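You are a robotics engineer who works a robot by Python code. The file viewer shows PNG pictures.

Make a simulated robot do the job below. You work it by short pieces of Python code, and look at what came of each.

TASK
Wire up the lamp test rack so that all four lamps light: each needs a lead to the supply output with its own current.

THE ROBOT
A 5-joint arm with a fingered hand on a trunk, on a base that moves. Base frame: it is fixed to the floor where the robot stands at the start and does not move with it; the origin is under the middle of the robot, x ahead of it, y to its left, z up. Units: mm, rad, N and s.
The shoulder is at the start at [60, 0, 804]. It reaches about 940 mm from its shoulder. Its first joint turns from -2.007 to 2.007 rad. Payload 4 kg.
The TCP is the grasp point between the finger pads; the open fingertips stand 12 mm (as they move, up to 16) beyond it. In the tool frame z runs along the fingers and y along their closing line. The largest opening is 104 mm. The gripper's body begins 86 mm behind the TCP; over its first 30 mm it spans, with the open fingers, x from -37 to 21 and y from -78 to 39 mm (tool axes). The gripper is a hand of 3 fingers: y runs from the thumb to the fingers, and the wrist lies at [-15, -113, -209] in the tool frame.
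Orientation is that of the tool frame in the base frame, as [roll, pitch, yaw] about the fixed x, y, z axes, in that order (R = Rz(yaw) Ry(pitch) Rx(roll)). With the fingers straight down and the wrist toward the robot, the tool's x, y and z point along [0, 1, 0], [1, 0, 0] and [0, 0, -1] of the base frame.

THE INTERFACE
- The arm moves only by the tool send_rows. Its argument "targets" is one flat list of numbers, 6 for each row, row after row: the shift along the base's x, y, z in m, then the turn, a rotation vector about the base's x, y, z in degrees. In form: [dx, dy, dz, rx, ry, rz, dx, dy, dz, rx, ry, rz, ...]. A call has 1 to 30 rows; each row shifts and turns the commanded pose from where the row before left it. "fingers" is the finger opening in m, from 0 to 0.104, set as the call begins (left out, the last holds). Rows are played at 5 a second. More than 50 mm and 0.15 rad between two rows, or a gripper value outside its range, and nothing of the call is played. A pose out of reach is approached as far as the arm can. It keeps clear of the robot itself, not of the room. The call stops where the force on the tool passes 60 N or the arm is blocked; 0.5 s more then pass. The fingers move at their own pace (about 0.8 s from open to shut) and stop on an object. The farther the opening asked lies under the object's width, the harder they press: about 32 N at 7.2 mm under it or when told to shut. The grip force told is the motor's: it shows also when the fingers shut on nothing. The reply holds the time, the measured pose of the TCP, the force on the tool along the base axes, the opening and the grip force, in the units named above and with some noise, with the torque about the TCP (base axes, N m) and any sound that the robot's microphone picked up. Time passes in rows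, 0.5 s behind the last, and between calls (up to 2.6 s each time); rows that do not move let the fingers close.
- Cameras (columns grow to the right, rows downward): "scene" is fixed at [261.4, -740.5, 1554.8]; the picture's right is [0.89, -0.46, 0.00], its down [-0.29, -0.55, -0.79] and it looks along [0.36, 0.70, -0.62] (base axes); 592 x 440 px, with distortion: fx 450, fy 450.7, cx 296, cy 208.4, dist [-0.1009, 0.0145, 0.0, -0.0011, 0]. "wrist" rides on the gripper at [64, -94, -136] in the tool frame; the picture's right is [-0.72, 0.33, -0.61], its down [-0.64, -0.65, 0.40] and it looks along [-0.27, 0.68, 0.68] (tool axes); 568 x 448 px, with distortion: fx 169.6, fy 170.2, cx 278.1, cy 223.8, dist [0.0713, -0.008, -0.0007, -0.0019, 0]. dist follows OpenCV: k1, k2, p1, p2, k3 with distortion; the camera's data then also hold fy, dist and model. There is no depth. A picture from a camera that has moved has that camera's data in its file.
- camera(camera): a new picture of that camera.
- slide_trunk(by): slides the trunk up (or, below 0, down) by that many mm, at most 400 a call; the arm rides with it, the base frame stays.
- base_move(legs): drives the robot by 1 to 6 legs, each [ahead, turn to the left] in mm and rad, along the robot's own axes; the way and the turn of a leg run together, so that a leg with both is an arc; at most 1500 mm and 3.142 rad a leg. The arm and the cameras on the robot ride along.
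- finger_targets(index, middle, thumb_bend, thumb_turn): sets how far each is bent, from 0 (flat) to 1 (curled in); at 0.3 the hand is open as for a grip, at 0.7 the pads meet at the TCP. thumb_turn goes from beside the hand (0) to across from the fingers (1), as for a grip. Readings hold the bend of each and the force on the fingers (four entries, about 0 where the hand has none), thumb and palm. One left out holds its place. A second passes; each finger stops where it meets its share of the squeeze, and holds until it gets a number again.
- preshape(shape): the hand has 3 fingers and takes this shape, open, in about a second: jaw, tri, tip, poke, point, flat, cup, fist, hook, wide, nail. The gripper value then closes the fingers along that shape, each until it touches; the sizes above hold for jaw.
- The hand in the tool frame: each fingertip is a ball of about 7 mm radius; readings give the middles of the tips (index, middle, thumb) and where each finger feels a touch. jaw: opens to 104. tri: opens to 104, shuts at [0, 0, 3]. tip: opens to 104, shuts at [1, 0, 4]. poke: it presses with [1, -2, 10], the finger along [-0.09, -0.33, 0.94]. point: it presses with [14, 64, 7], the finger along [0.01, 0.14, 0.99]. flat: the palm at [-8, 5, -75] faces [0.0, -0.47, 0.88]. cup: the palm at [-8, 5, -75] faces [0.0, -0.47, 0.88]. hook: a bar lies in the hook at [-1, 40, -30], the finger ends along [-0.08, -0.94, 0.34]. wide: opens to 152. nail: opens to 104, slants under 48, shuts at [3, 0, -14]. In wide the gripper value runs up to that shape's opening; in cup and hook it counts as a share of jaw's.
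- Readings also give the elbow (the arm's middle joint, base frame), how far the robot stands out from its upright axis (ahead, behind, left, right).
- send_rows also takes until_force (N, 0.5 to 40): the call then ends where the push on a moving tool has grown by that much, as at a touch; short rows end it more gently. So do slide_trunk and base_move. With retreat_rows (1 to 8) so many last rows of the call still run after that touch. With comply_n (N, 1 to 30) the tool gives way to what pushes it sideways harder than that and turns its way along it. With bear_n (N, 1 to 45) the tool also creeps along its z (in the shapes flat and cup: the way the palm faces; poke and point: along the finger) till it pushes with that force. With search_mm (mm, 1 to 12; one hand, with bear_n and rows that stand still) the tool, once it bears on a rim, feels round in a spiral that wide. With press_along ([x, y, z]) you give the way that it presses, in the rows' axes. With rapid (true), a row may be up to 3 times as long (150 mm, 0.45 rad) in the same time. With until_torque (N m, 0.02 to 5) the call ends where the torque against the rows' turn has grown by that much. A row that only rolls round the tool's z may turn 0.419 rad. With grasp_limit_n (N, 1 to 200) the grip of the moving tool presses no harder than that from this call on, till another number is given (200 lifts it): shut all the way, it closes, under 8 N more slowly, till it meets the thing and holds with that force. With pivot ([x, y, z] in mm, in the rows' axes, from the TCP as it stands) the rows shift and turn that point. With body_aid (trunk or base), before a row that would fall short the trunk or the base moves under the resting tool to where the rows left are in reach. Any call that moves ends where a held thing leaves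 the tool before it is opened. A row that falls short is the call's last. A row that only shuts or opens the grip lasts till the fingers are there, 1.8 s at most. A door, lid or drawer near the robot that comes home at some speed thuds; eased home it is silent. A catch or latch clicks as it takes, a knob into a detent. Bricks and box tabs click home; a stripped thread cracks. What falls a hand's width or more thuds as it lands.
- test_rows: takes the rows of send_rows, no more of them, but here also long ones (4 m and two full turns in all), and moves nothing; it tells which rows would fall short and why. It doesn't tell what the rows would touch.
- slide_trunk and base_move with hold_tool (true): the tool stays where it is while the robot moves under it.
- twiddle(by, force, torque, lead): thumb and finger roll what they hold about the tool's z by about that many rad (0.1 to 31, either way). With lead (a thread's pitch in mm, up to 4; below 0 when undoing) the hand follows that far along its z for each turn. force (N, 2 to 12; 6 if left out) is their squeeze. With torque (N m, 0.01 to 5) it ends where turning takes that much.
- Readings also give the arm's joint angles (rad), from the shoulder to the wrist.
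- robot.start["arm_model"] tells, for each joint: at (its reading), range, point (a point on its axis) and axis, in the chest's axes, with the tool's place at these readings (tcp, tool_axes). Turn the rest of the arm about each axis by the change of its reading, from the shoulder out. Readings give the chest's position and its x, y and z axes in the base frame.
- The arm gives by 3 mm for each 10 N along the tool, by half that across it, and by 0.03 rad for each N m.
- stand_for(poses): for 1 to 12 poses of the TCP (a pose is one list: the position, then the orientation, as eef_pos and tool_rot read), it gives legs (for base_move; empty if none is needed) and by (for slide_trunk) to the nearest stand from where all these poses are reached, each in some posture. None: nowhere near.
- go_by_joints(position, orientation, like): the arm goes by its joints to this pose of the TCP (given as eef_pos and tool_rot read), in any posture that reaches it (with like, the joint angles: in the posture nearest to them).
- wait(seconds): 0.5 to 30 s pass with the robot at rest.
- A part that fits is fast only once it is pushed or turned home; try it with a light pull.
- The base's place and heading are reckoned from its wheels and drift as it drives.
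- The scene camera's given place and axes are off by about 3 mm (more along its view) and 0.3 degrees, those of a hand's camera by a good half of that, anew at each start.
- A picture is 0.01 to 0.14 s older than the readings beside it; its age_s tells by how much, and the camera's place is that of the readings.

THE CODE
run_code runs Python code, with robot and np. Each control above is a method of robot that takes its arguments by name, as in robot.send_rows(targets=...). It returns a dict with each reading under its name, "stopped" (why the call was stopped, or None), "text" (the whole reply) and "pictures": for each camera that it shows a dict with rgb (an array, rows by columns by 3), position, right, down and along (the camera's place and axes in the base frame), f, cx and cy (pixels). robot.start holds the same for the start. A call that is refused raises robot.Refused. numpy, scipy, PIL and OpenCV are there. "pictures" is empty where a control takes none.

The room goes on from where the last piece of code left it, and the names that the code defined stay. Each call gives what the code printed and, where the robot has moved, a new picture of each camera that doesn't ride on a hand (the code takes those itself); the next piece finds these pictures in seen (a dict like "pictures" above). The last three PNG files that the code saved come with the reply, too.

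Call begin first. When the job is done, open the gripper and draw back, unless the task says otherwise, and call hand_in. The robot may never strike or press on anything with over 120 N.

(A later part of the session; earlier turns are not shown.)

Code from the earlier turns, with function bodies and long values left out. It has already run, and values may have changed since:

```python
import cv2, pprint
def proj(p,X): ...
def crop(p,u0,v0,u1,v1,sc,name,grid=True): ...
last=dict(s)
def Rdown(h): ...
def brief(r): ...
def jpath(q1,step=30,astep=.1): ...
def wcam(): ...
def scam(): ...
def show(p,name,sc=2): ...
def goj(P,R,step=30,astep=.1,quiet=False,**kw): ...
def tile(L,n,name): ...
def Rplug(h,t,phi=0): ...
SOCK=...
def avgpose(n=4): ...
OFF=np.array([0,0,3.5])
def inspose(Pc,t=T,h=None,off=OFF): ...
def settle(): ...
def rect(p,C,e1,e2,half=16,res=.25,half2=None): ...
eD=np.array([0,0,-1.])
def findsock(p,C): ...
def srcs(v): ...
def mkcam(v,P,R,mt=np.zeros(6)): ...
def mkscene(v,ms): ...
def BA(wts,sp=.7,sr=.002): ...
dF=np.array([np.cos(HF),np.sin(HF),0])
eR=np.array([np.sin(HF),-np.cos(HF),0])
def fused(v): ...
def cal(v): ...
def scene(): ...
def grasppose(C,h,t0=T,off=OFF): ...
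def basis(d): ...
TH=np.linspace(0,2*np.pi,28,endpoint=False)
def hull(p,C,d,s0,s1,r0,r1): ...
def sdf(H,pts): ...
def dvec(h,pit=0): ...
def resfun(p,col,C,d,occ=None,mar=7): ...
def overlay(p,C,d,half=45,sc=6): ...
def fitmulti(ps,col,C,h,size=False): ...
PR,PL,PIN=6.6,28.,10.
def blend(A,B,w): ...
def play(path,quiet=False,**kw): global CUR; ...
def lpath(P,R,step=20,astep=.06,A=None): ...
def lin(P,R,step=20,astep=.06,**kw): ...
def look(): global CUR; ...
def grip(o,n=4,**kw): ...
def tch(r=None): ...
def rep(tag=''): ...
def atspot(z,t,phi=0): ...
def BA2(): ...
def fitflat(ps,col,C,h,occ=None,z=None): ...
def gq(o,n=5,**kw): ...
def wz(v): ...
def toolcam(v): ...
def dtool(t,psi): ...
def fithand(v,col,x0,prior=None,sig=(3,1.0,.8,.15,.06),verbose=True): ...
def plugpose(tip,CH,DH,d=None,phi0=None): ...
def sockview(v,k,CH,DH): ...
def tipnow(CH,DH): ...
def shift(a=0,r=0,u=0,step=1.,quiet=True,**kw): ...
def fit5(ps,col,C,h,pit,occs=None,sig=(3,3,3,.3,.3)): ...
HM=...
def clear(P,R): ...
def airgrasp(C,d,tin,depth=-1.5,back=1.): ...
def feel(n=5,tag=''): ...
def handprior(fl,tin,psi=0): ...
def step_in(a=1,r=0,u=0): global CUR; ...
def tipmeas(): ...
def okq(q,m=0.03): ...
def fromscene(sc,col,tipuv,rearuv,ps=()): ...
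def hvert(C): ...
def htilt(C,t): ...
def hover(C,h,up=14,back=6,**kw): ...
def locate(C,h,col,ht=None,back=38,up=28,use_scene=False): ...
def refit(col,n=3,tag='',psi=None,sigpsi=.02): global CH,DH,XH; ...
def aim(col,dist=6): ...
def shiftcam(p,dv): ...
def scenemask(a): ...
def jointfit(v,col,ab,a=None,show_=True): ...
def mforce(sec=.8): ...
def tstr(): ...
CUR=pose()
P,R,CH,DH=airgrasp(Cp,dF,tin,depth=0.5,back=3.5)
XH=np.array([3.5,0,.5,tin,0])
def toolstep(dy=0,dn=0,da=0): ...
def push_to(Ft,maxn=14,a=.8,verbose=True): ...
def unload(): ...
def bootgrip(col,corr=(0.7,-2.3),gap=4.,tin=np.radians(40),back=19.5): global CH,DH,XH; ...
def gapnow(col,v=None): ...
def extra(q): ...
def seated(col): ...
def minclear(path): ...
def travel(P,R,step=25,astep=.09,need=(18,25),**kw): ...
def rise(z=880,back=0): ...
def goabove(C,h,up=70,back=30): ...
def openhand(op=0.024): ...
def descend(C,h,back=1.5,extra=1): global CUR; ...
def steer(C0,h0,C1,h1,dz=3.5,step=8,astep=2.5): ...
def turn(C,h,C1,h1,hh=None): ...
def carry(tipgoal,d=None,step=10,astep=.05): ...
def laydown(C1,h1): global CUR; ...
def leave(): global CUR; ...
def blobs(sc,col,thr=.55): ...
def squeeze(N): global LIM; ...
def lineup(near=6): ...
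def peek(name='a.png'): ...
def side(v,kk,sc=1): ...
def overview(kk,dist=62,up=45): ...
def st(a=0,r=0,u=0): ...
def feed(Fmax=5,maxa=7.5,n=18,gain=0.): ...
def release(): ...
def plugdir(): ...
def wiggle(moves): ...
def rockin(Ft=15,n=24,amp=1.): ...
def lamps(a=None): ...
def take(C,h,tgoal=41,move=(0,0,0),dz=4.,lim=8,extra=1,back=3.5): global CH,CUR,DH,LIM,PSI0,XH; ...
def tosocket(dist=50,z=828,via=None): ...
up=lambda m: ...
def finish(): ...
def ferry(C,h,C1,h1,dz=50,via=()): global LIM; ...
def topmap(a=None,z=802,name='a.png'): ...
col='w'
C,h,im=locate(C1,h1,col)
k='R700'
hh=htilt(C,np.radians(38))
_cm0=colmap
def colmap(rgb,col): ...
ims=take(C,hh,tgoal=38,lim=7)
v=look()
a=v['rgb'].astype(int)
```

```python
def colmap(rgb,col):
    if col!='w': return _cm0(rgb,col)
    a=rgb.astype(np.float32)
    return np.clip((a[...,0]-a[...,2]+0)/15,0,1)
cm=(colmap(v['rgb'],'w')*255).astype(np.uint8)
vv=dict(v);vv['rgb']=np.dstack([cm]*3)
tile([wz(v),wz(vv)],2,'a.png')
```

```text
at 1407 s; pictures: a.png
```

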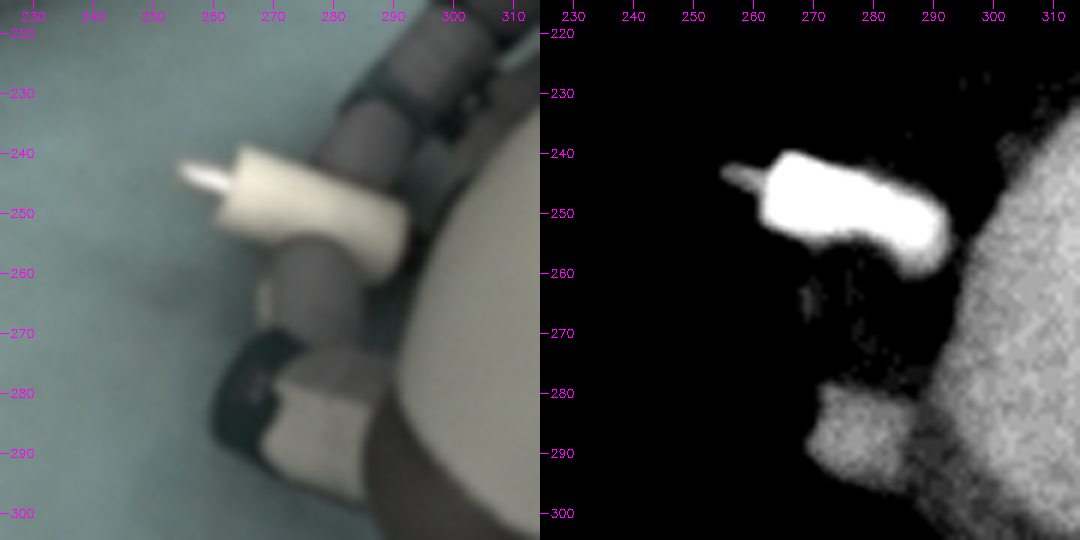

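```python
def colmap(rgb,col):
    if col!='w': return _cm0(rgb,col)
    a=rgb.astype(np.float32)
    return np.clip((a[...,0]-a[...,2]+2)/18,0,1)**1.3
XH=np.array([3.,-1.4,1.,np.radians(38),0]);PSI0=np.radians(1.)
v=refit(col,sigpsi=.03);im1=overlay(toolcam(v),CH,DH,30,12)
x,c_,d_=fithand(v,col,XH,sig=(3,1,1,.3,.3));im2=overlay(toolcam(v),c_,d_,30,12)
tile([im1,im2],2,'a.png')
P,R=CUR;print('dir world',R@DH,'centre',P+R@CH)
```

```text
touch [  2.4   4.8 -13.9] [  3.2  -8.2 -15.1] tips [  3.1   9.2 -13.7] [  3.3 -12.7 -14.7] f [10.1  0.  10.1] F [ 0.2 -0.1  0.3] open 6.7
in hand [ 3.114 -0.995  0.054] [32.003  1.353] cost 20.6 pin tip [25.458 -0.355  0.112]
in hand [ 3.257 -0.283  0.774] [33.242  1.638] cost 17.0 pin tip [24.864  0.496  1.283]
dir world [0.877 0.471 0.096] centre [ 755.675 -221.472  816.678]
at 1409 s; pictures: scene, a.png
```

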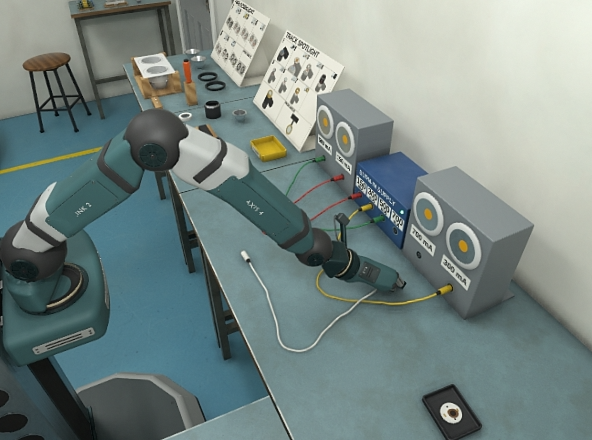

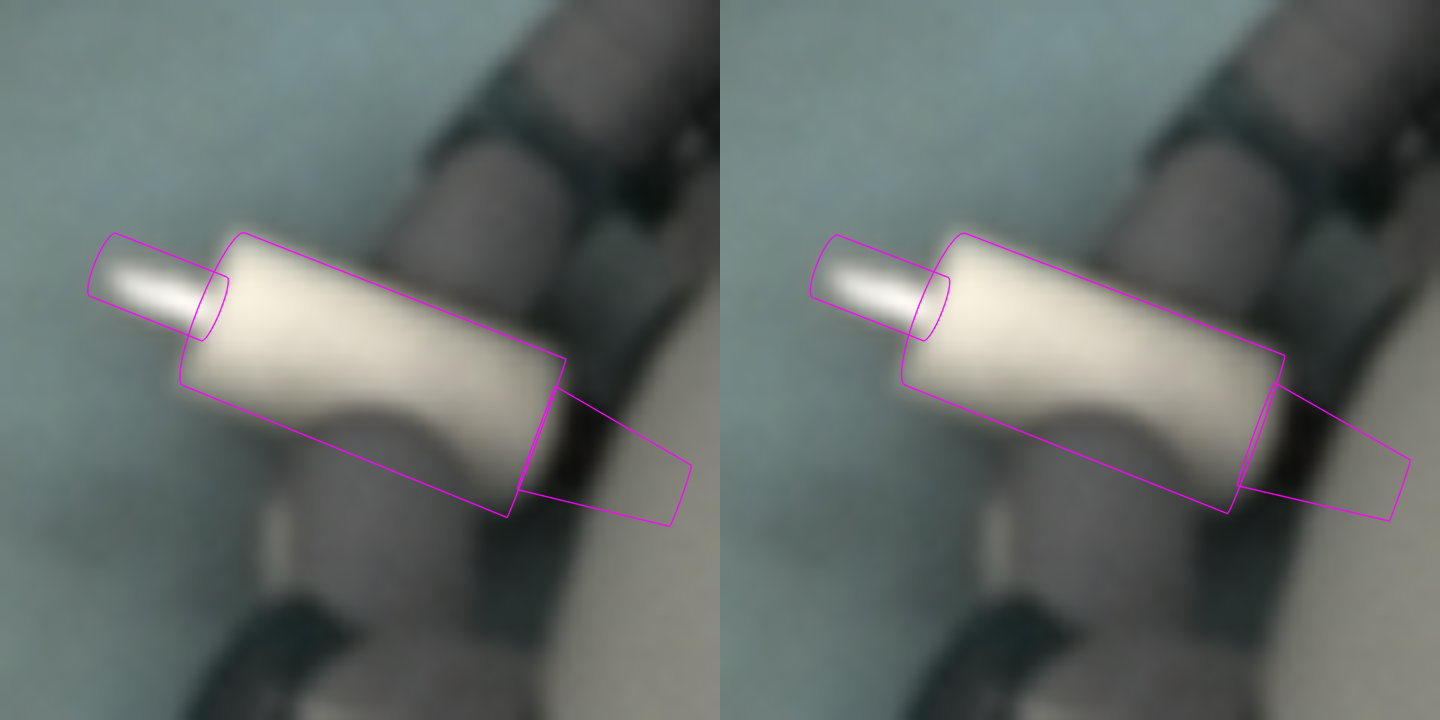

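```python
PSI0=np.radians(2.)
tosocket(40)
v=refit(col,sigpsi=.04);print(tstr(),mforce())
tile([overlay(toolcam(v),CH,DH,45,6),wz(v)],2,'b.png')
out=lineup()
if out is not None: print(out[1],out[2])
```

```text
carry 18 (19, 58)
 touch [  2.9   5.  -13.7] [  3.   -7.9 -15.5] tips [  4.4   9.1 -13.6] [  2.7 -13.2 -15.1] f [10.6  0.  10.5] F [-0.4 -0.3 -0.2] open 6.3
in hand [ 3.33  -1.291  0.242] [35.462  3.1  ] cost 15.6 pin tip [24.587  0.187  1.73 ]
[[4.0, 4.6, -14.6], None, [3.9, -8.2, -14.3]] [-0.523 -0.58  -0.1  ]
aim touch [  3.6   5.  -14. ] [  3.9  -7.9 -15. ] tips [  4.4   9.1 -13.6] [  3.5 -13.4 -14.5] f [10.9  0.  10.7] F [ 0.7  0.2 -0.6] open 6.5
in hand [ 3.423 -1.196  0.122] [34.044  2.698] cost 15.8 pin tip [25.129  0.094  1.136]
tip [-19.1  -0.8   0.1] socket seen off by right 0.3 down -1.1 (0.68) | dir [0.3 1.3] bench mPIP:22 iDIP:23 itip:29 | face itip:37 ttip:38 iDIP:39
at home: bench mPIP:22 iDIP:23 itip:29 | face itip:8 ttip:9 iDIP:10
aim touch [  4.2   5.3 -13.8] [  3.5  -8.2 -15.3] tips [  4.4   9.1 -13.6] [  3.6 -13.  -14.6] f [10.5  0.  10.4] F [-0.3  0.3 -0.2] open 6.4
in hand [ 3.715 -1.2   -0.083] [29.998  3.121] cost 15.9 pin tip [26.508  0.309 -0.536]
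tip [-6.2  1.5  2.2] socket seen off by right 0.3 down -0.1 (0.64) | dir [2.7 3.4] bench mPIP:23 iDIP:24 itip:30 | face itip:24 ttip:26 iDIP:26
[-6.184  1.544  2.193] (np.float64(0.34375), np.float64(-0.09375))
at 1424 s; pictures: scene, b.png, a.png
```

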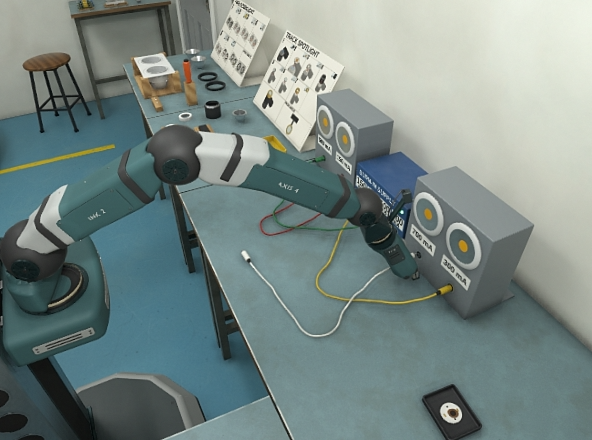

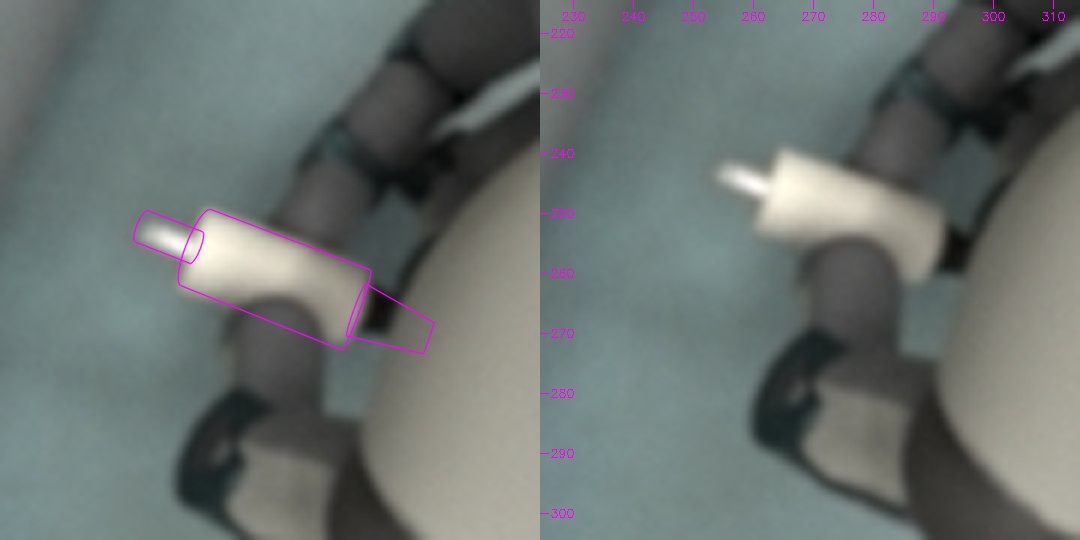

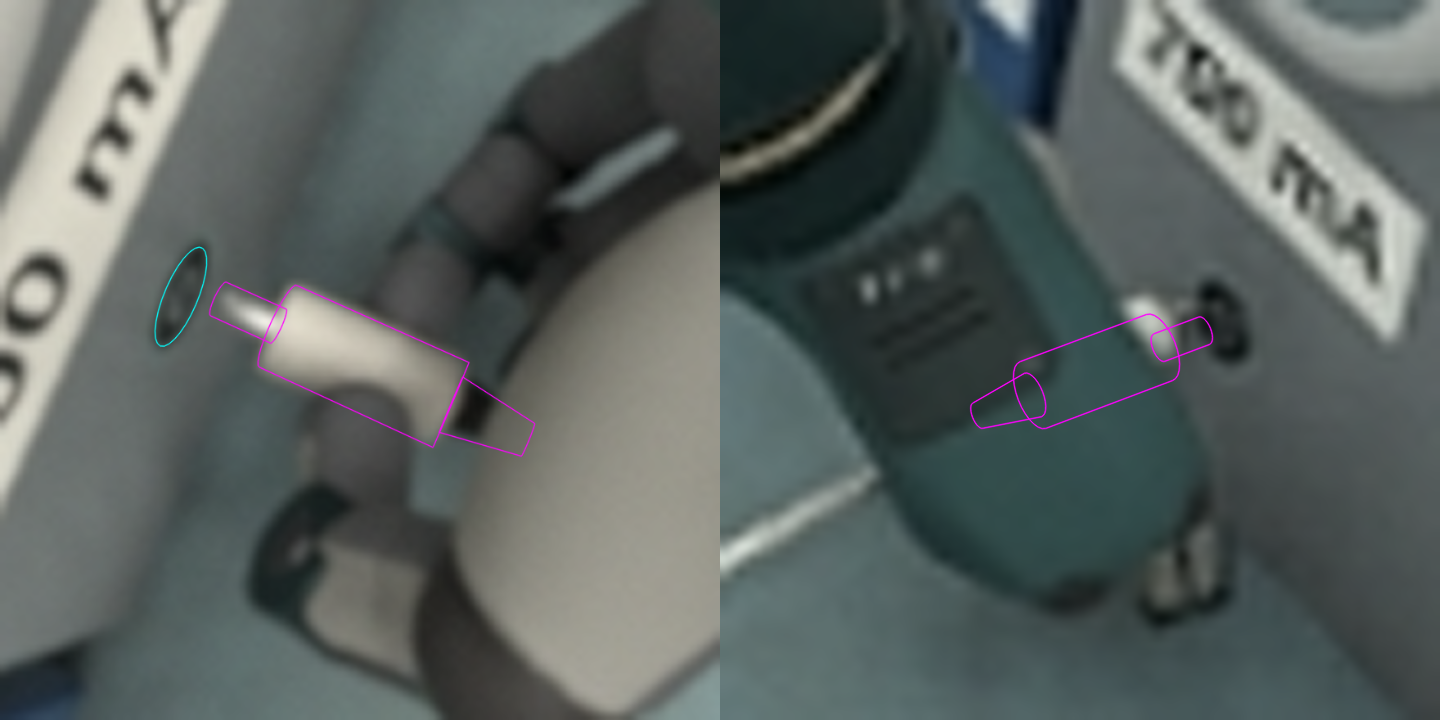

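```python
v,e,ab=out
step_in(a=2,r=ab[0]-e[1],u=-2.0-e[2])
feed(Fmax=4.5,maxa=2.5)
st(u=.7)
feed(Fmax=6,maxa=6.5)
peek();P,R=CUR;print(clear(P,R),tstr())
```

```text
[-1.2  0.3 -2. ] [-1.6 -0.2 -2.9] [-0.6 -0.2  0.5] 
[-0.2  0.3 -2. ] [-0.3 -1.  -2.4] [-0.7 -0.3 -0.5] 
[ 0.8  0.3 -2. ] [ 0.7  0.5 -2.9] [-0.5  0.   0.1] 
[ 1.8  0.3 -2. ] [ 2.2 -0.8 -2.4] [0.  0.  0.6] 
[ 2.8  0.3 -2. ] [ 2.5 -0.  -2.2] [-0.9 -0.8 -0.1] 
[ 2.8  0.3 -1.3] [ 1.7  0.6 -1.2] [-1.6 -0.2 -0.3] 
[ 3.8  0.3 -1.3] [ 3.9 -0.4 -2. ] [-3.3 -1.7  0.8] 
[ 4.8  0.3 -1.3] [ 3.6  0.2 -2.4] [-4.8 -0.5 -0.5] 
[ 5.8  0.3 -1.3] [ 3.9 -0.  -2.3] [-6.7 -0.9 -1.1] 
bench mPIP:19 iDIP:20 itip:26 | face itip:13 ttip:14 iDIP:15 [[3.1, 4.8, -14.5], None, [3.3, -8.0, -15.3]]
at 1440 s; pictures: scene, a.png
```

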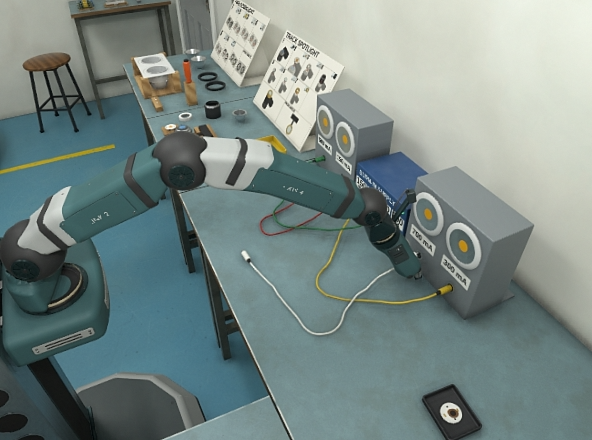

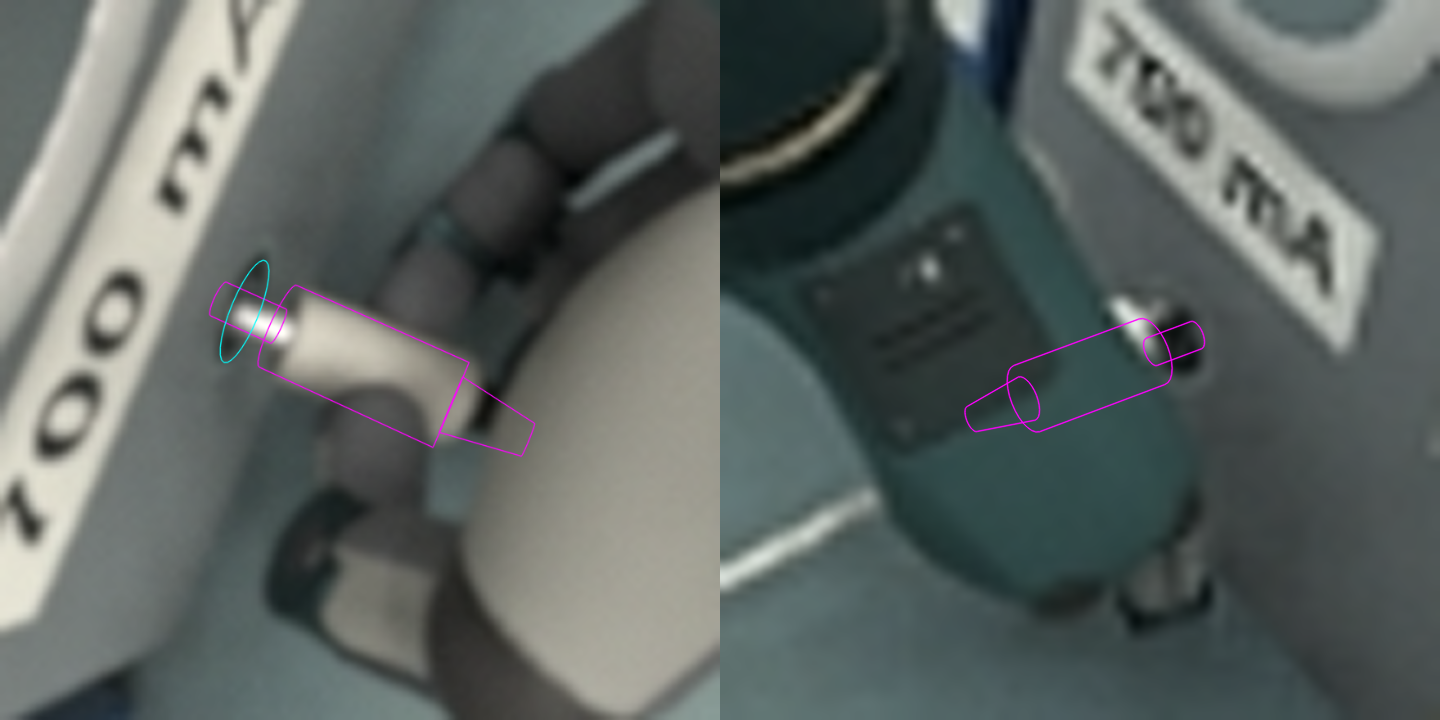

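```python
squeeze(17)
sn=rockin(12,20,1.);print(sn,tstr())
peek()
```

```text
squeeze [18.1, 0.0, 0.1, 0.0, 20.2, 0.0] limit 18.6
[-1.  0.] [ 4.4 -0.  -2.9] [-8.1 -1.1 -1.5] 
[1. 0.] [ 5.  -0.1 -2.4] [-10.8  -2.5  -1.2] 
[ 0. -1.] [ 5.9 -0.2 -4.1] [-9.7 -1.  -1.5] 
[0. 1.] [ 6.2  0.3 -3.9] [-12.2  -0.   -2.5] 
[1. 0.] [ 7.   0.7 -3.8] [-12.9  -1.3  -3.3] 
[-1.  0.] [ 5.2 -0.9 -3.5] [-12.4  -1.3  -3.2] 
[0. 1.] [ 5.2 -0.9 -3.6] [-12.9  -0.6  -2.7] 
[ 0. -1.] [ 4.9 -1.  -3.5] [-11.3  -0.8  -2.6] 
[-1.  0.] [ 6.4 -1.6 -3.2] [-12.1  -0.3  -3. ] 
[1. 0.] [ 5.5 -0.3 -3.6] [-11.6  -1.6  -2.7] 
[ 0. -1.] [ 6.6 -0.9 -3.6] [-12.5  -2.6  -2.4] 
[0. 1.] [ 6.2 -1.1 -3.3] [-10.6  -2.2  -3. ] 
[1. 0.] [ 5.3 -0.5 -4.2] [-11.9  -3.3  -2.2] 
[-1.  0.] [ 5.3 -0.4 -4.1] [-12.8  -2.9  -2.1] 
[0. 1.] [ 4.8  0.  -3.3] [-12.5  -2.   -3.5] 
[ 0. -1.] [ 4.8 -0.3 -3.8] [-9.1 -2.5 -1.5] 
[-1.  0.] [ 4.4 -0.6 -3.5] [-12.4  -2.1  -1.7] 
[1. 0.] [ 5.8 -1.  -3.2] [-14.4  -1.8  -2.7] 
[ 0. -1.] [ 4.1 -0.8 -3.5] [-10.6  -2.2  -1.8] 
[0. 1.] [ 4.3 -0.6 -3.4] [-12.2  -3.2  -2.5] 
False [[3.5, 5.3, -13.5], None, [4.0, -8.2, -15.0]]
at 1464 s; pictures: scene, a.png
```

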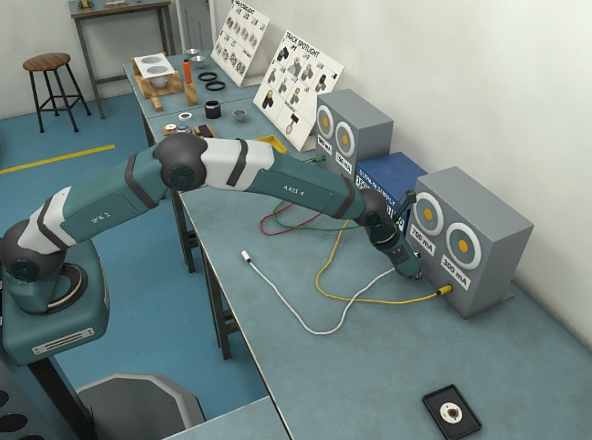

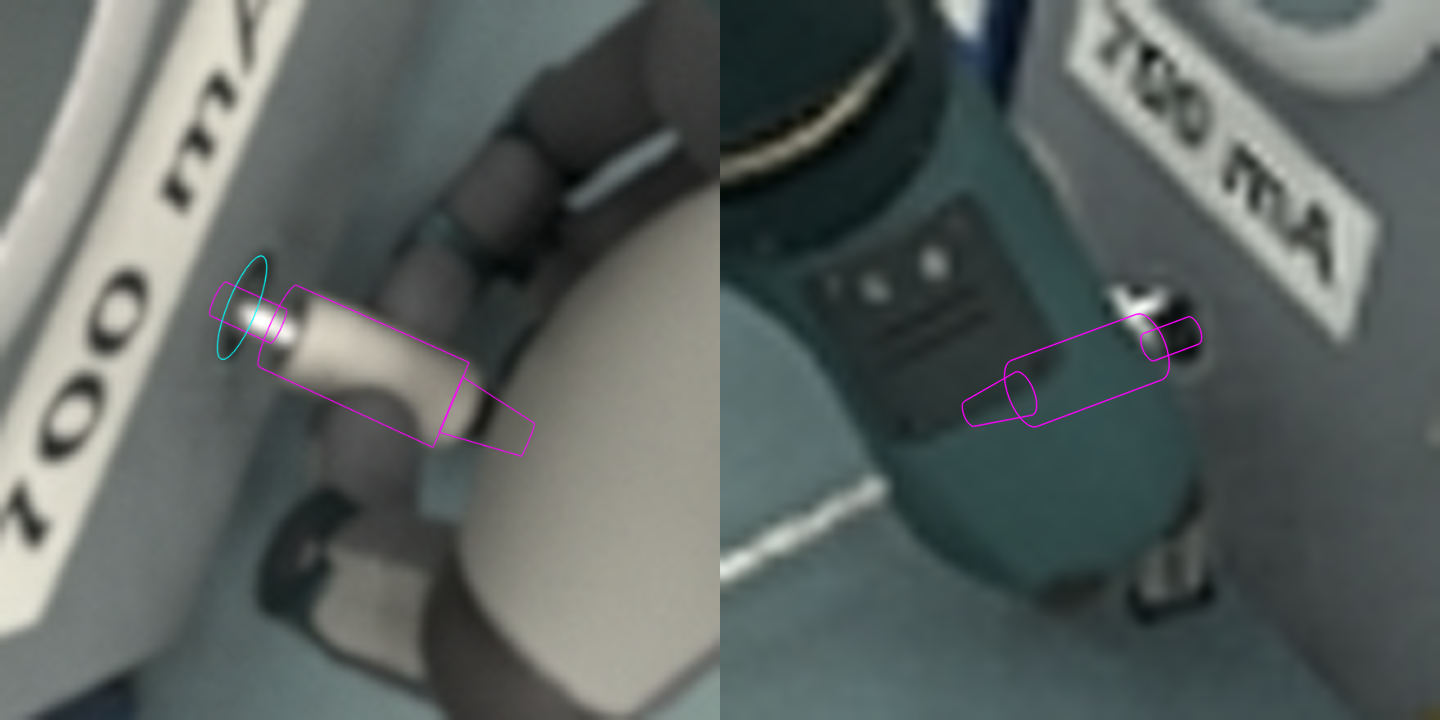

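```python
v1=look();a1=scene();P1,R1=CUR
step_in(a=-3);print(mforce());step_in(a=-3);print(mforce());step_in(a=-4);print(mforce())
v=refit(col,sigpsi=.05);a=scene();P,R=CUR
print(tipnow(CH,DH),np.degrees([(R@DH)@eR,(R@DH)[2]]))
u=proj(a,SOCK[k]).round().astype(int)
tile([cv2.resize(sockview(v,k,CH,DH),(640,640)),crop(a,u[0]-16,u[1]-16,u[0]+16,u[1]+16,20,None,False),crop(a1,u[0]-16,u[1]-16,u[0]+16,u[1]+16,20,None,False)],3,'a.png');print(proj(a,SOCK[k]),proj(a,P+R@(CH+24*DH)))
```

```text
[-7.366 -1.51  -0.8  ]
[-2.079  0.583 -1.3  ]
[ 0.084 -0.404  0.5  ]
 touch [  3.7   4.9 -14. ] [  4.5  -8.1 -14.9] tips [  2.8   9.  -13.8] [  4.4 -13.  -15.4] f [8.5 0.  8.3] F [-0.1 -0.3 -0.1] open 6.5
in hand [ 3.508 -1.479  0.161] [19.759  5.109] cost 17.3 pin tip [28.232  0.971 -4.886]
[-1.341  3.301  2.279] [ 9.901 10.454]
[418.448 254.509] [419.03  254.875]
at 1471 s; pictures: scene, a.png
```

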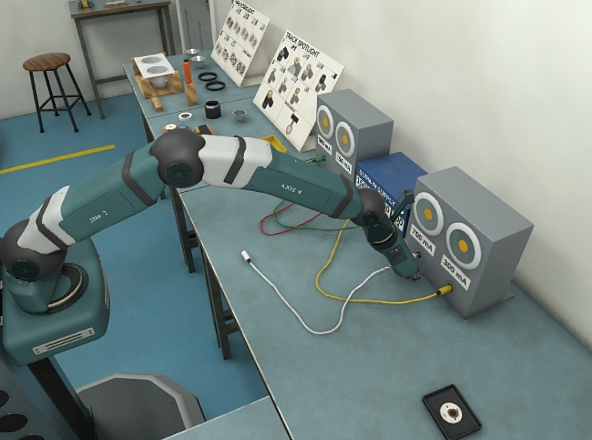

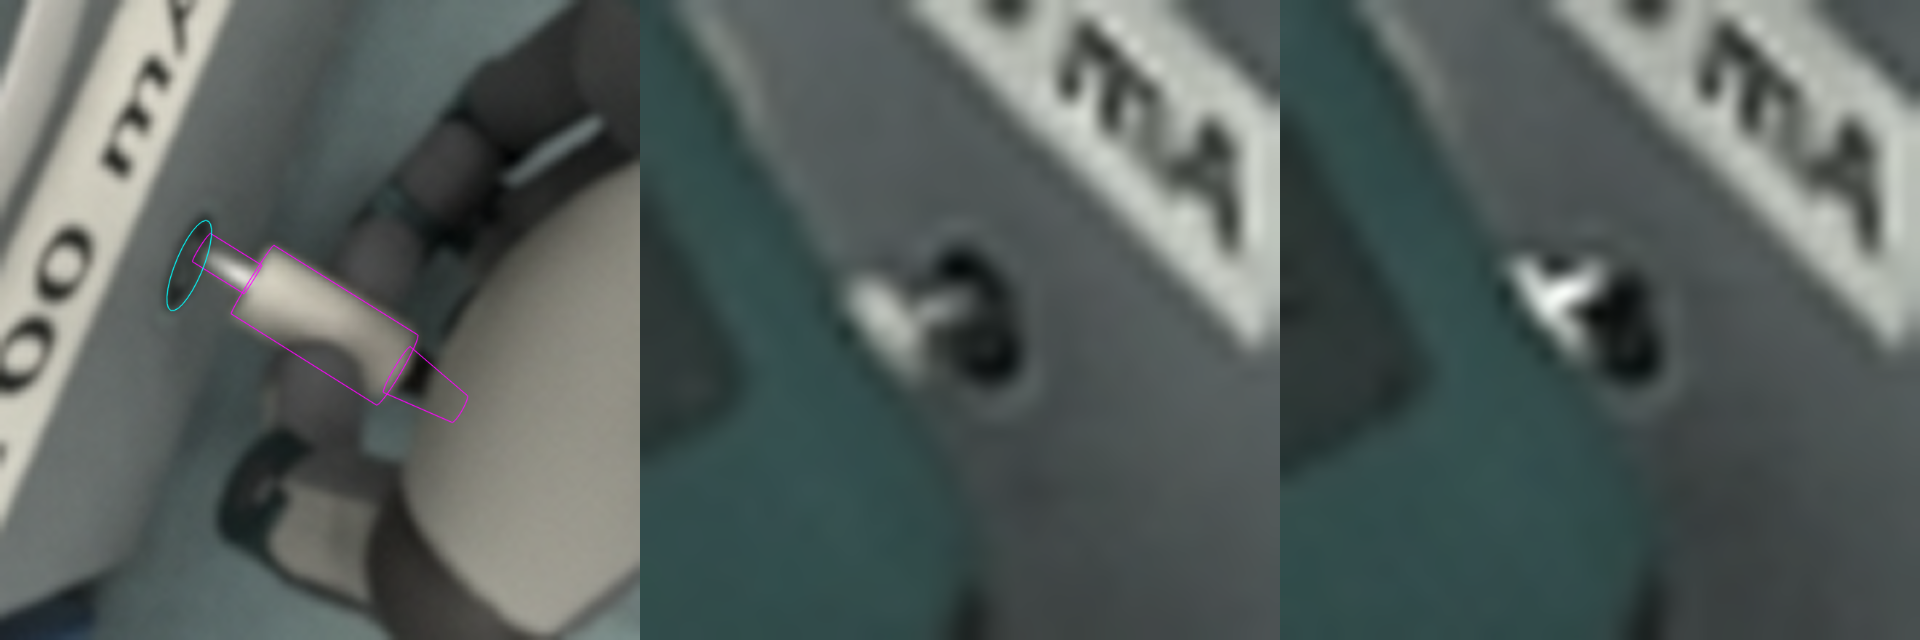

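```python
def avgscene(n=4):
    ps=[scene() for _ in range(n)];o=dict(ps[-1]);o['rgb']=np.mean([p['rgb'] for p in ps],0).astype(np.uint8);return o
a=avgscene();v=look();P,R=v['fp'];ims=[];ims2=[]
def zo(p,C,d,cen,half,sc):
    uv=proj(p,cen);u0=int(uv[0]-half);v0=int(uv[1]-half)
    im=crop(p,u0,v0,u0+2*half,v0+2*half,sc,None,False)
    for a_ in [(-PL/2,PL/2,PR,PR),(PL/2,PL/2+PIN,2.4,2.4)]:
        Hh=(hull(p,C,d,*a_)-[u0,v0]+.5)*sc-.5;cv2.polylines(im,[(Hh*16).astype(np.int32)],True,(255,0,255),1,cv2.LINE_AA,4)
    c=SOCK[k]+8*(np.cos(TH)[:,None]*eR+np.sin(TH)[:,None]*eD)
    cv2.polylines(im,[(((proj(p,c)-[u0,v0]+.5)*sc-.5)*16).astype(np.int32)],True,(0,255,255),1,cv2.LINE_AA,4)
    return im
for ps in [5,0,-5]:
    pr=XH.copy();pr[4]=np.radians(ps)
    x,c_,d_=fithand(v,col,pr,pr,sig=(3,.4,.7,.3,.005))
    e=P+R@(c_+24*d_)-SOCK[k];print('tip',e@dF,e@eR,e[2],np.degrees([(R@d_)@eR,(R@d_)[2]]))
    ims.append(zo(a,P+R@c_,R@d_,SOCK[k]-8*dF,12,25));ims2.append(zo(v,P+R@c_,R@d_,P+R@CH,30,10))
tile(ims+ims2,3,'a.png')
```

```text
in hand [ 2.143 -1.392  0.527] [29.162  4.985] cost 15.3 pin tip [24.986  0.88  -1.149]
tip -1.9377956204329172 0.6225159296182908 -1.8422162851767325 [4.822 2.754]
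in hand [ 2.637 -1.298  0.506] [23.562  0.008] cost 16.7 pin tip [26.714 -1.295 -3.188]
tip -1.7401636586934277 0.19172682266884264 1.5702352475236694 [ 3.609 10.099]
in hand [ 2.67  -1.134  0.542] [18.737 -4.917] cost 19.7 pin tip [27.489 -3.42  -5.251]
tip -2.3424205058089744 -0.44353472652932197 4.504731343723279 [ 1.974 16.622]
at 1472 s; pictures: scene, a.png
```

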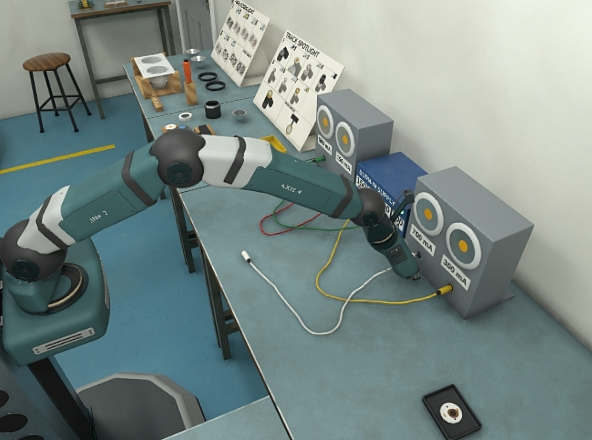

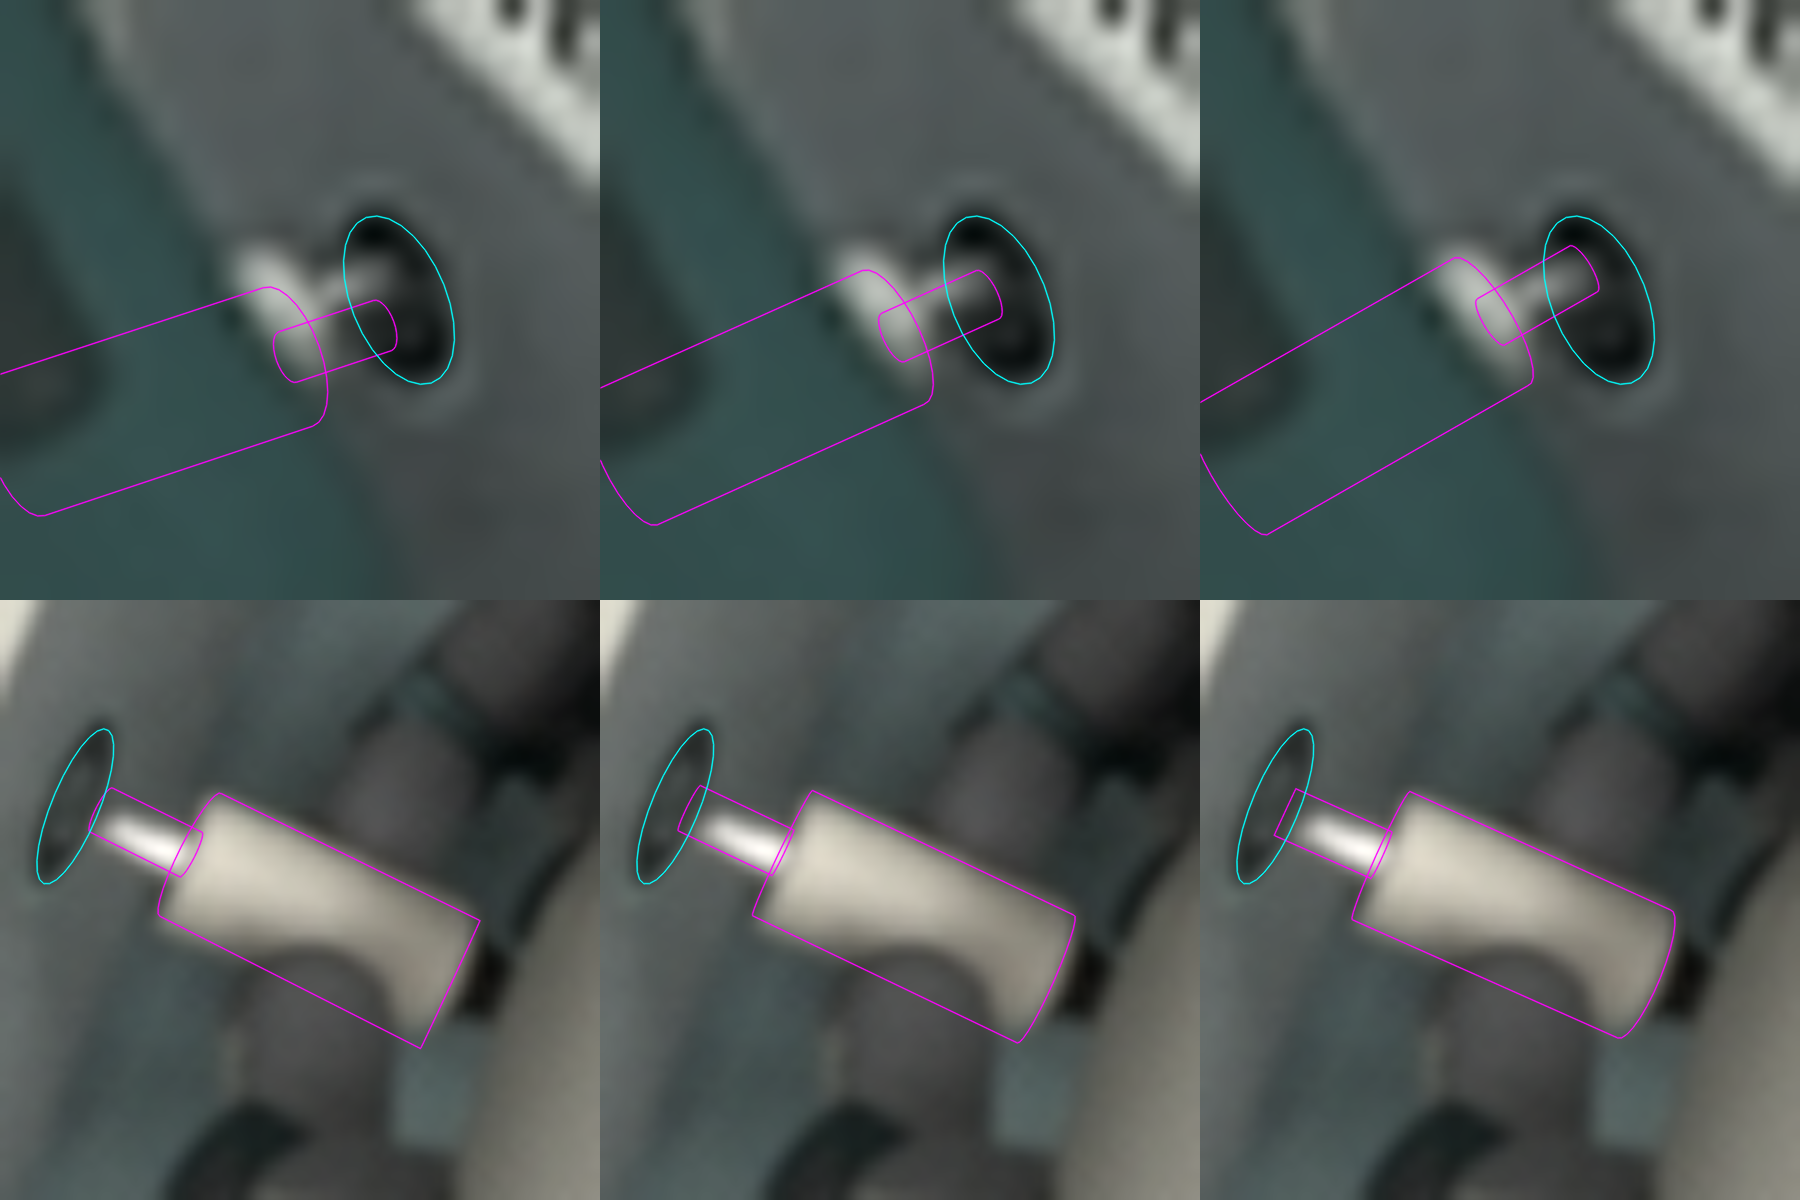

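```python
def duo(ps=None,n=3):
    global XH,CH,DH
    a=avgscene(n);v=look();P,R=v['fp']
    pr=XH.copy();pr[4]=PSI0 if ps is None else np.radians(ps)
    XH,CH,DH=fithand(v,col,pr,pr,sig=(3,.4,.7,.3,.01),verbose=False)
    e=P+R@(CH+24*DH)-SOCK[k];print('tilt %.1f tip a %.1f r %.1f u %.1f dir'%(np.degrees(XH[3]),e@dF,e@eR,e[2]),np.degrees([(R@DH)@eR,(R@DH)[2]]).round(1))
    return [zo(a,P+R@CH,R@DH,SOCK[k]-8*dF,12,20),zo(v,P+R@CH,R@DH,P+R@CH,30,8)]
PSI0=np.radians(-3)
step_in(a=-1,u=-2.5);step_in(u=-2);mforce(1.)
i1=duo()
for i in range(8):
    F=st(a=.8)
    if F[0]<-2.5: break
i2=duo()
tile(i1+i2,4,'a.png')
```

```text
tilt 20.6 tip a -1.9 r -0.6 u -1.0 dir [ 2.7 14.1]
[-1.1 -0.6 -1. ] [-2.1 -1.6 -0.6] [-0.2 -1.3 -0.3] 
[-0.3 -0.6 -1. ] [-1.5  0.1 -0.6] [ 0.5 -0.1 -0.2] 
[ 0.5 -0.6 -1. ] [ 1.9 -0.4 -0.6] [ 0.4  0.7 -0.2] 
[ 1.3 -0.6 -1. ] [ 1.9 -0.4 -0.6] [ 0.6  0.5 -0.8] 
[ 2.1 -0.6 -1. ] [ 0.4 -0.4 -1.1] [ 0.7 -0.1  0.6] 
[ 2.9 -0.6 -1. ] [ 2.9  0.2 -2.8] [-0.5  0.  -0.5] 
[ 3.7 -0.6 -1. ] [ 2.3 -1.5 -2.5] [-2.3  1.2 -1.3] 
[ 4.5 -0.6 -1. ] [ 2.8 -1.5 -1.6] [-2.5  0.1 -1.5] 
tilt 18.5 tip a 3.5 r 0.5 u -0.8 dir [ 4.2 15.7]
at 1484 s; pictures: scene, a.png
```

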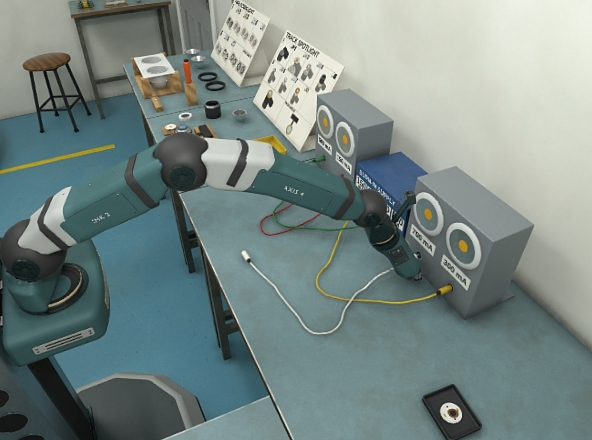

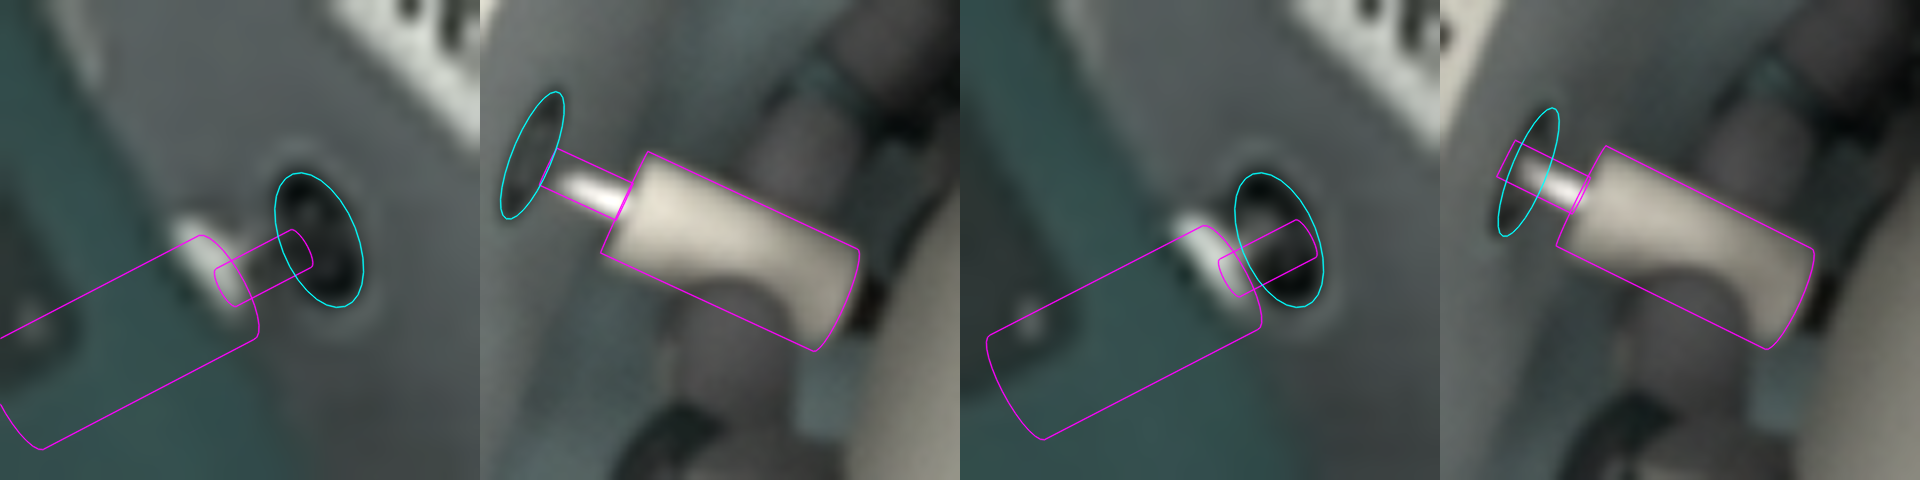

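```python
st(u=-1.);st(u=-.5,a=.3);F=st(a=.6)
i1=duo()
for i in range(4):
    F=st(a=float(np.clip((3+F[0])*.3,-.6,.5))-.2,u=1.,r=.25)
i2=duo()
tile(i1+i2,4,'a.png')
```

```text
[ 3.5  0.5 -1.8] [ 3.7  0.2 -1.7] [-1.5  0.1 -0.5] 
[ 3.8  0.5 -2.3] [ 4.1  0.7 -2.2] [-2.7  1.1 -1.4] 
[ 4.4  0.5 -2.3] [ 3.2  0.7 -1.7] [-4.1 -0.2 -0.5] 
tilt 18.7 tip a 4.3 r 0.8 u -2.9 dir [ 4.  15.5]
[ 3.7  1.1 -1.9] [ 3.2  0.2 -1.9] [-3.3  0.4 -2.2] 
[ 3.5  1.3 -0.9] [ 3.  -0.1 -2.2] [-4.   1.6 -1.6] 
[2.9 1.6 0.1] [ 2.4  0.4 -1.2] [-2.6  0.5 -2.5] 
[2.9 1.8 1.1] [ 2.6  0.8 -0.5] [-2.   0.5 -3.6] 
tilt 18.7 tip a 3.8 r 1.5 u 0.3 dir [ 3.8 15.6]
at 1494 s; pictures: scene, a.png
```

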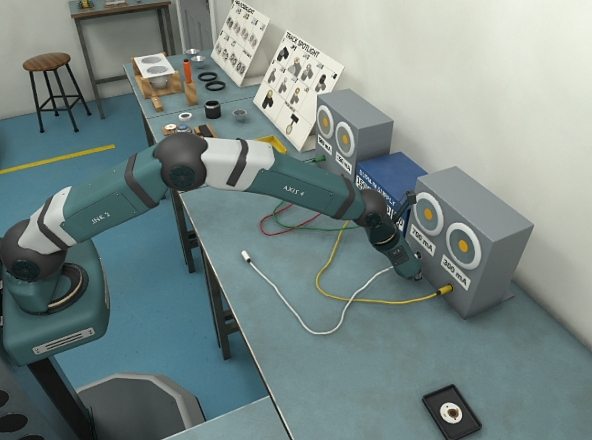

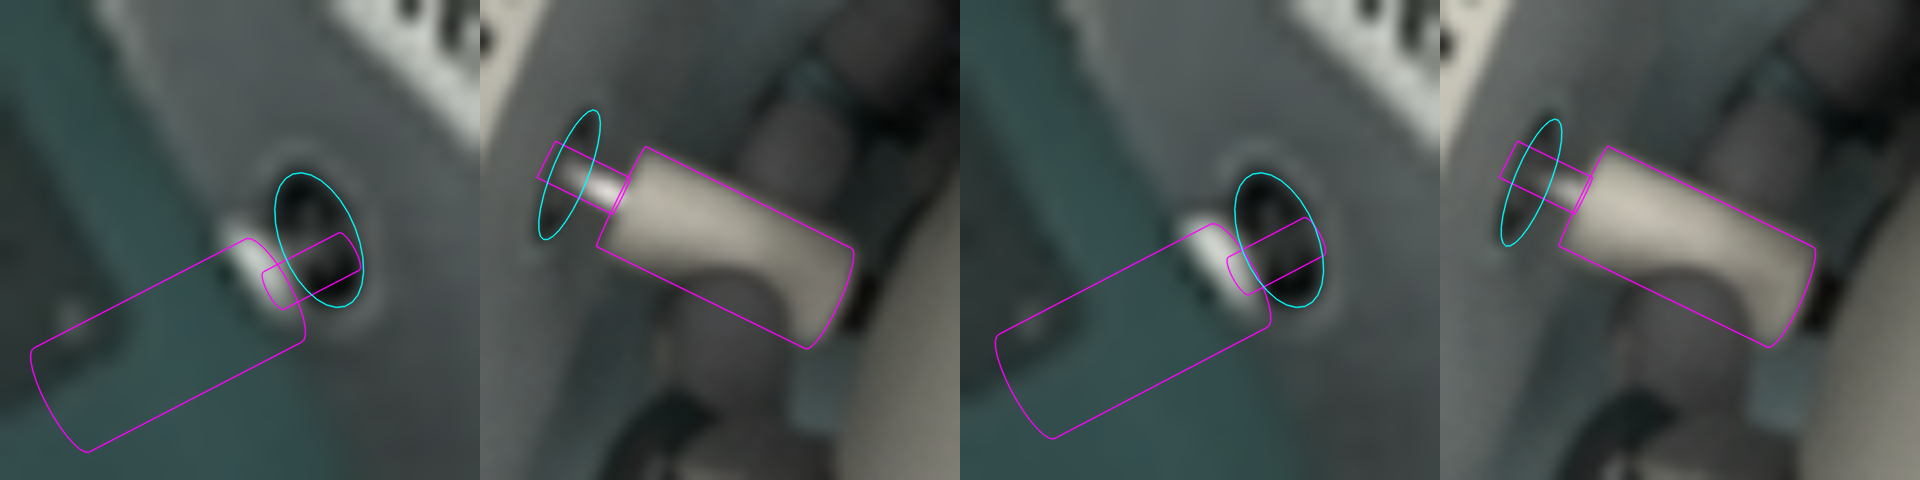

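```python
for i in range(4):
    F=st(a=float(np.clip((3.5+F[0])*.3,-.6,.5)),u=1.,r=.2)
    if abs(F[2])>6.5: break
i1=duo();print(tstr(),last['finger forces'])
tile(i1,2,'a.png')
```

```text
[4.2 1.7 1.3] [2.9 2.6 1.3] [-4.   0.7 -3. ] 
[4.1 1.9 2.3] [2.9 2.4 0.9] [-2.7  0.5 -4.3] 
[4.3 2.1 3.3] [2.9 2.1 2.3] [-3.2  1.6 -4. ] 
[4.4 2.3 4.3] [3.7 3.2 3.7] [-4.5  0.7 -4.2] 
tilt 26.4 tip a 4.5 r 0.8 u 0.7 dir [-0.3  9.3]
[[2.9, 5.2, -14.7], None, [2.6, -6.9, -15.4]] [18.5, 0.0, 0.0, 0.0, 15.2, 0.0]
at 1500 s; pictures: scene, a.png
```

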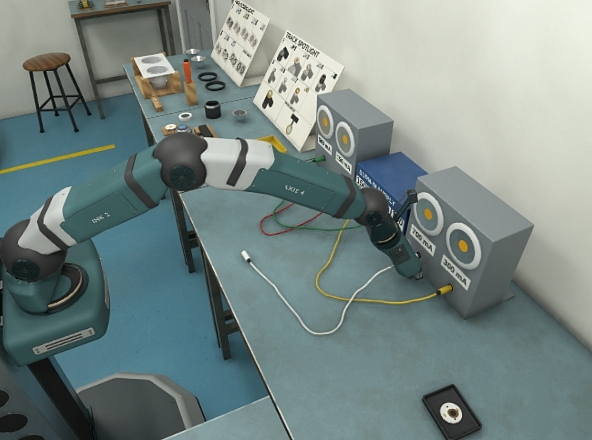

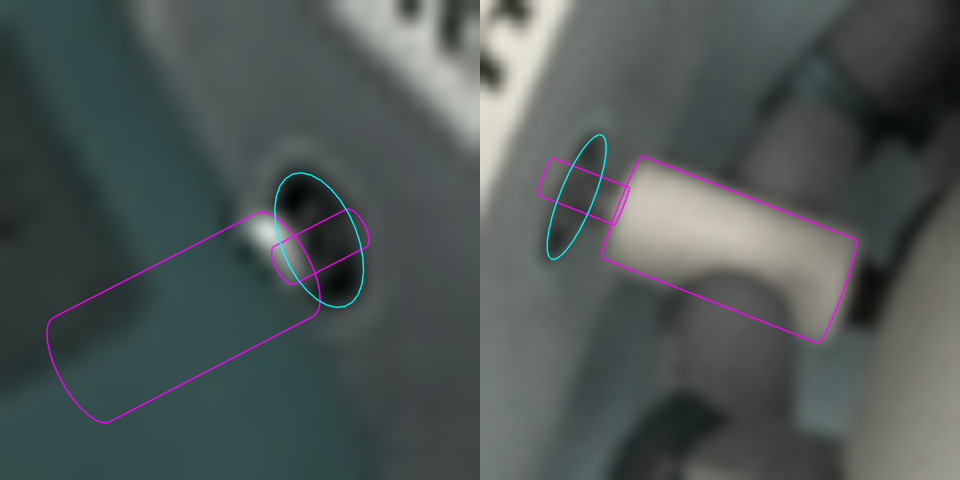

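```python
for i in range(2):
    F=st(a=float(np.clip((4.5+F[0])*.3,-.6,.5)),u=1.,r=-.2)
i1=duo()
sn=rockin(12,16,1.);print(sn,tstr(),last['finger forces'])
i2=duo()
tile(i1+i2,4,'a.png')
```

```text
[4.5 0.6 1.7] [4.2 0.8 0.7] [-4.1  2.4 -4.9] 
[4.6 0.4 2.7] [5.  1.2 1.8] [-4.1  1.6 -5. ] 
tilt 24.9 tip a 4.3 r 0.9 u 2.5 dir [ 0.5 10.5]
[-1.  0.] [ 3.8 -0.   2.4] [-5.2  2.2 -5.4] 
[1. 0.] [ 4.7 -0.3  2.3] [-5.1  2.6 -4.9] 
[ 0. -1.] [6.  0.4 2.8] [-7.4  1.4 -4.1] 
[0. 1.] [6.3 0.3 3.1] [-8.5  2.1 -5. ] 
[1. 0.] [6.8 0.7 2.9] [-9.   2.3 -3.9] 
[-1.  0.] [7.3 1.7 2.7] [-10.6   1.7  -5.8] 
[0. 1.] [7.8 1.5 2.8] [-11.    2.2  -4.8] 
[ 0. -1.] [ 9.2 -0.1  3.1] [-11.    2.4  -4.1] 
[-1.  0.] [9.  1.4 2.3] [-8.8  1.2 -4.5] 
[1. 0.] [11.5  1.2  1.8] [-7.9  1.5 -4.7] ['heard: snap']
True [[4.2, 5.9, -12.6], None, [2.3, -6.8, -14.7]] [19.8, 0.0, 0.0, 0.0, 16.2, 0.0]
tilt 27.9 tip a 11.5 r 0.7 u 0.7 dir [-1.  8.]
at 1514 s; pictures: scene, a.png
```

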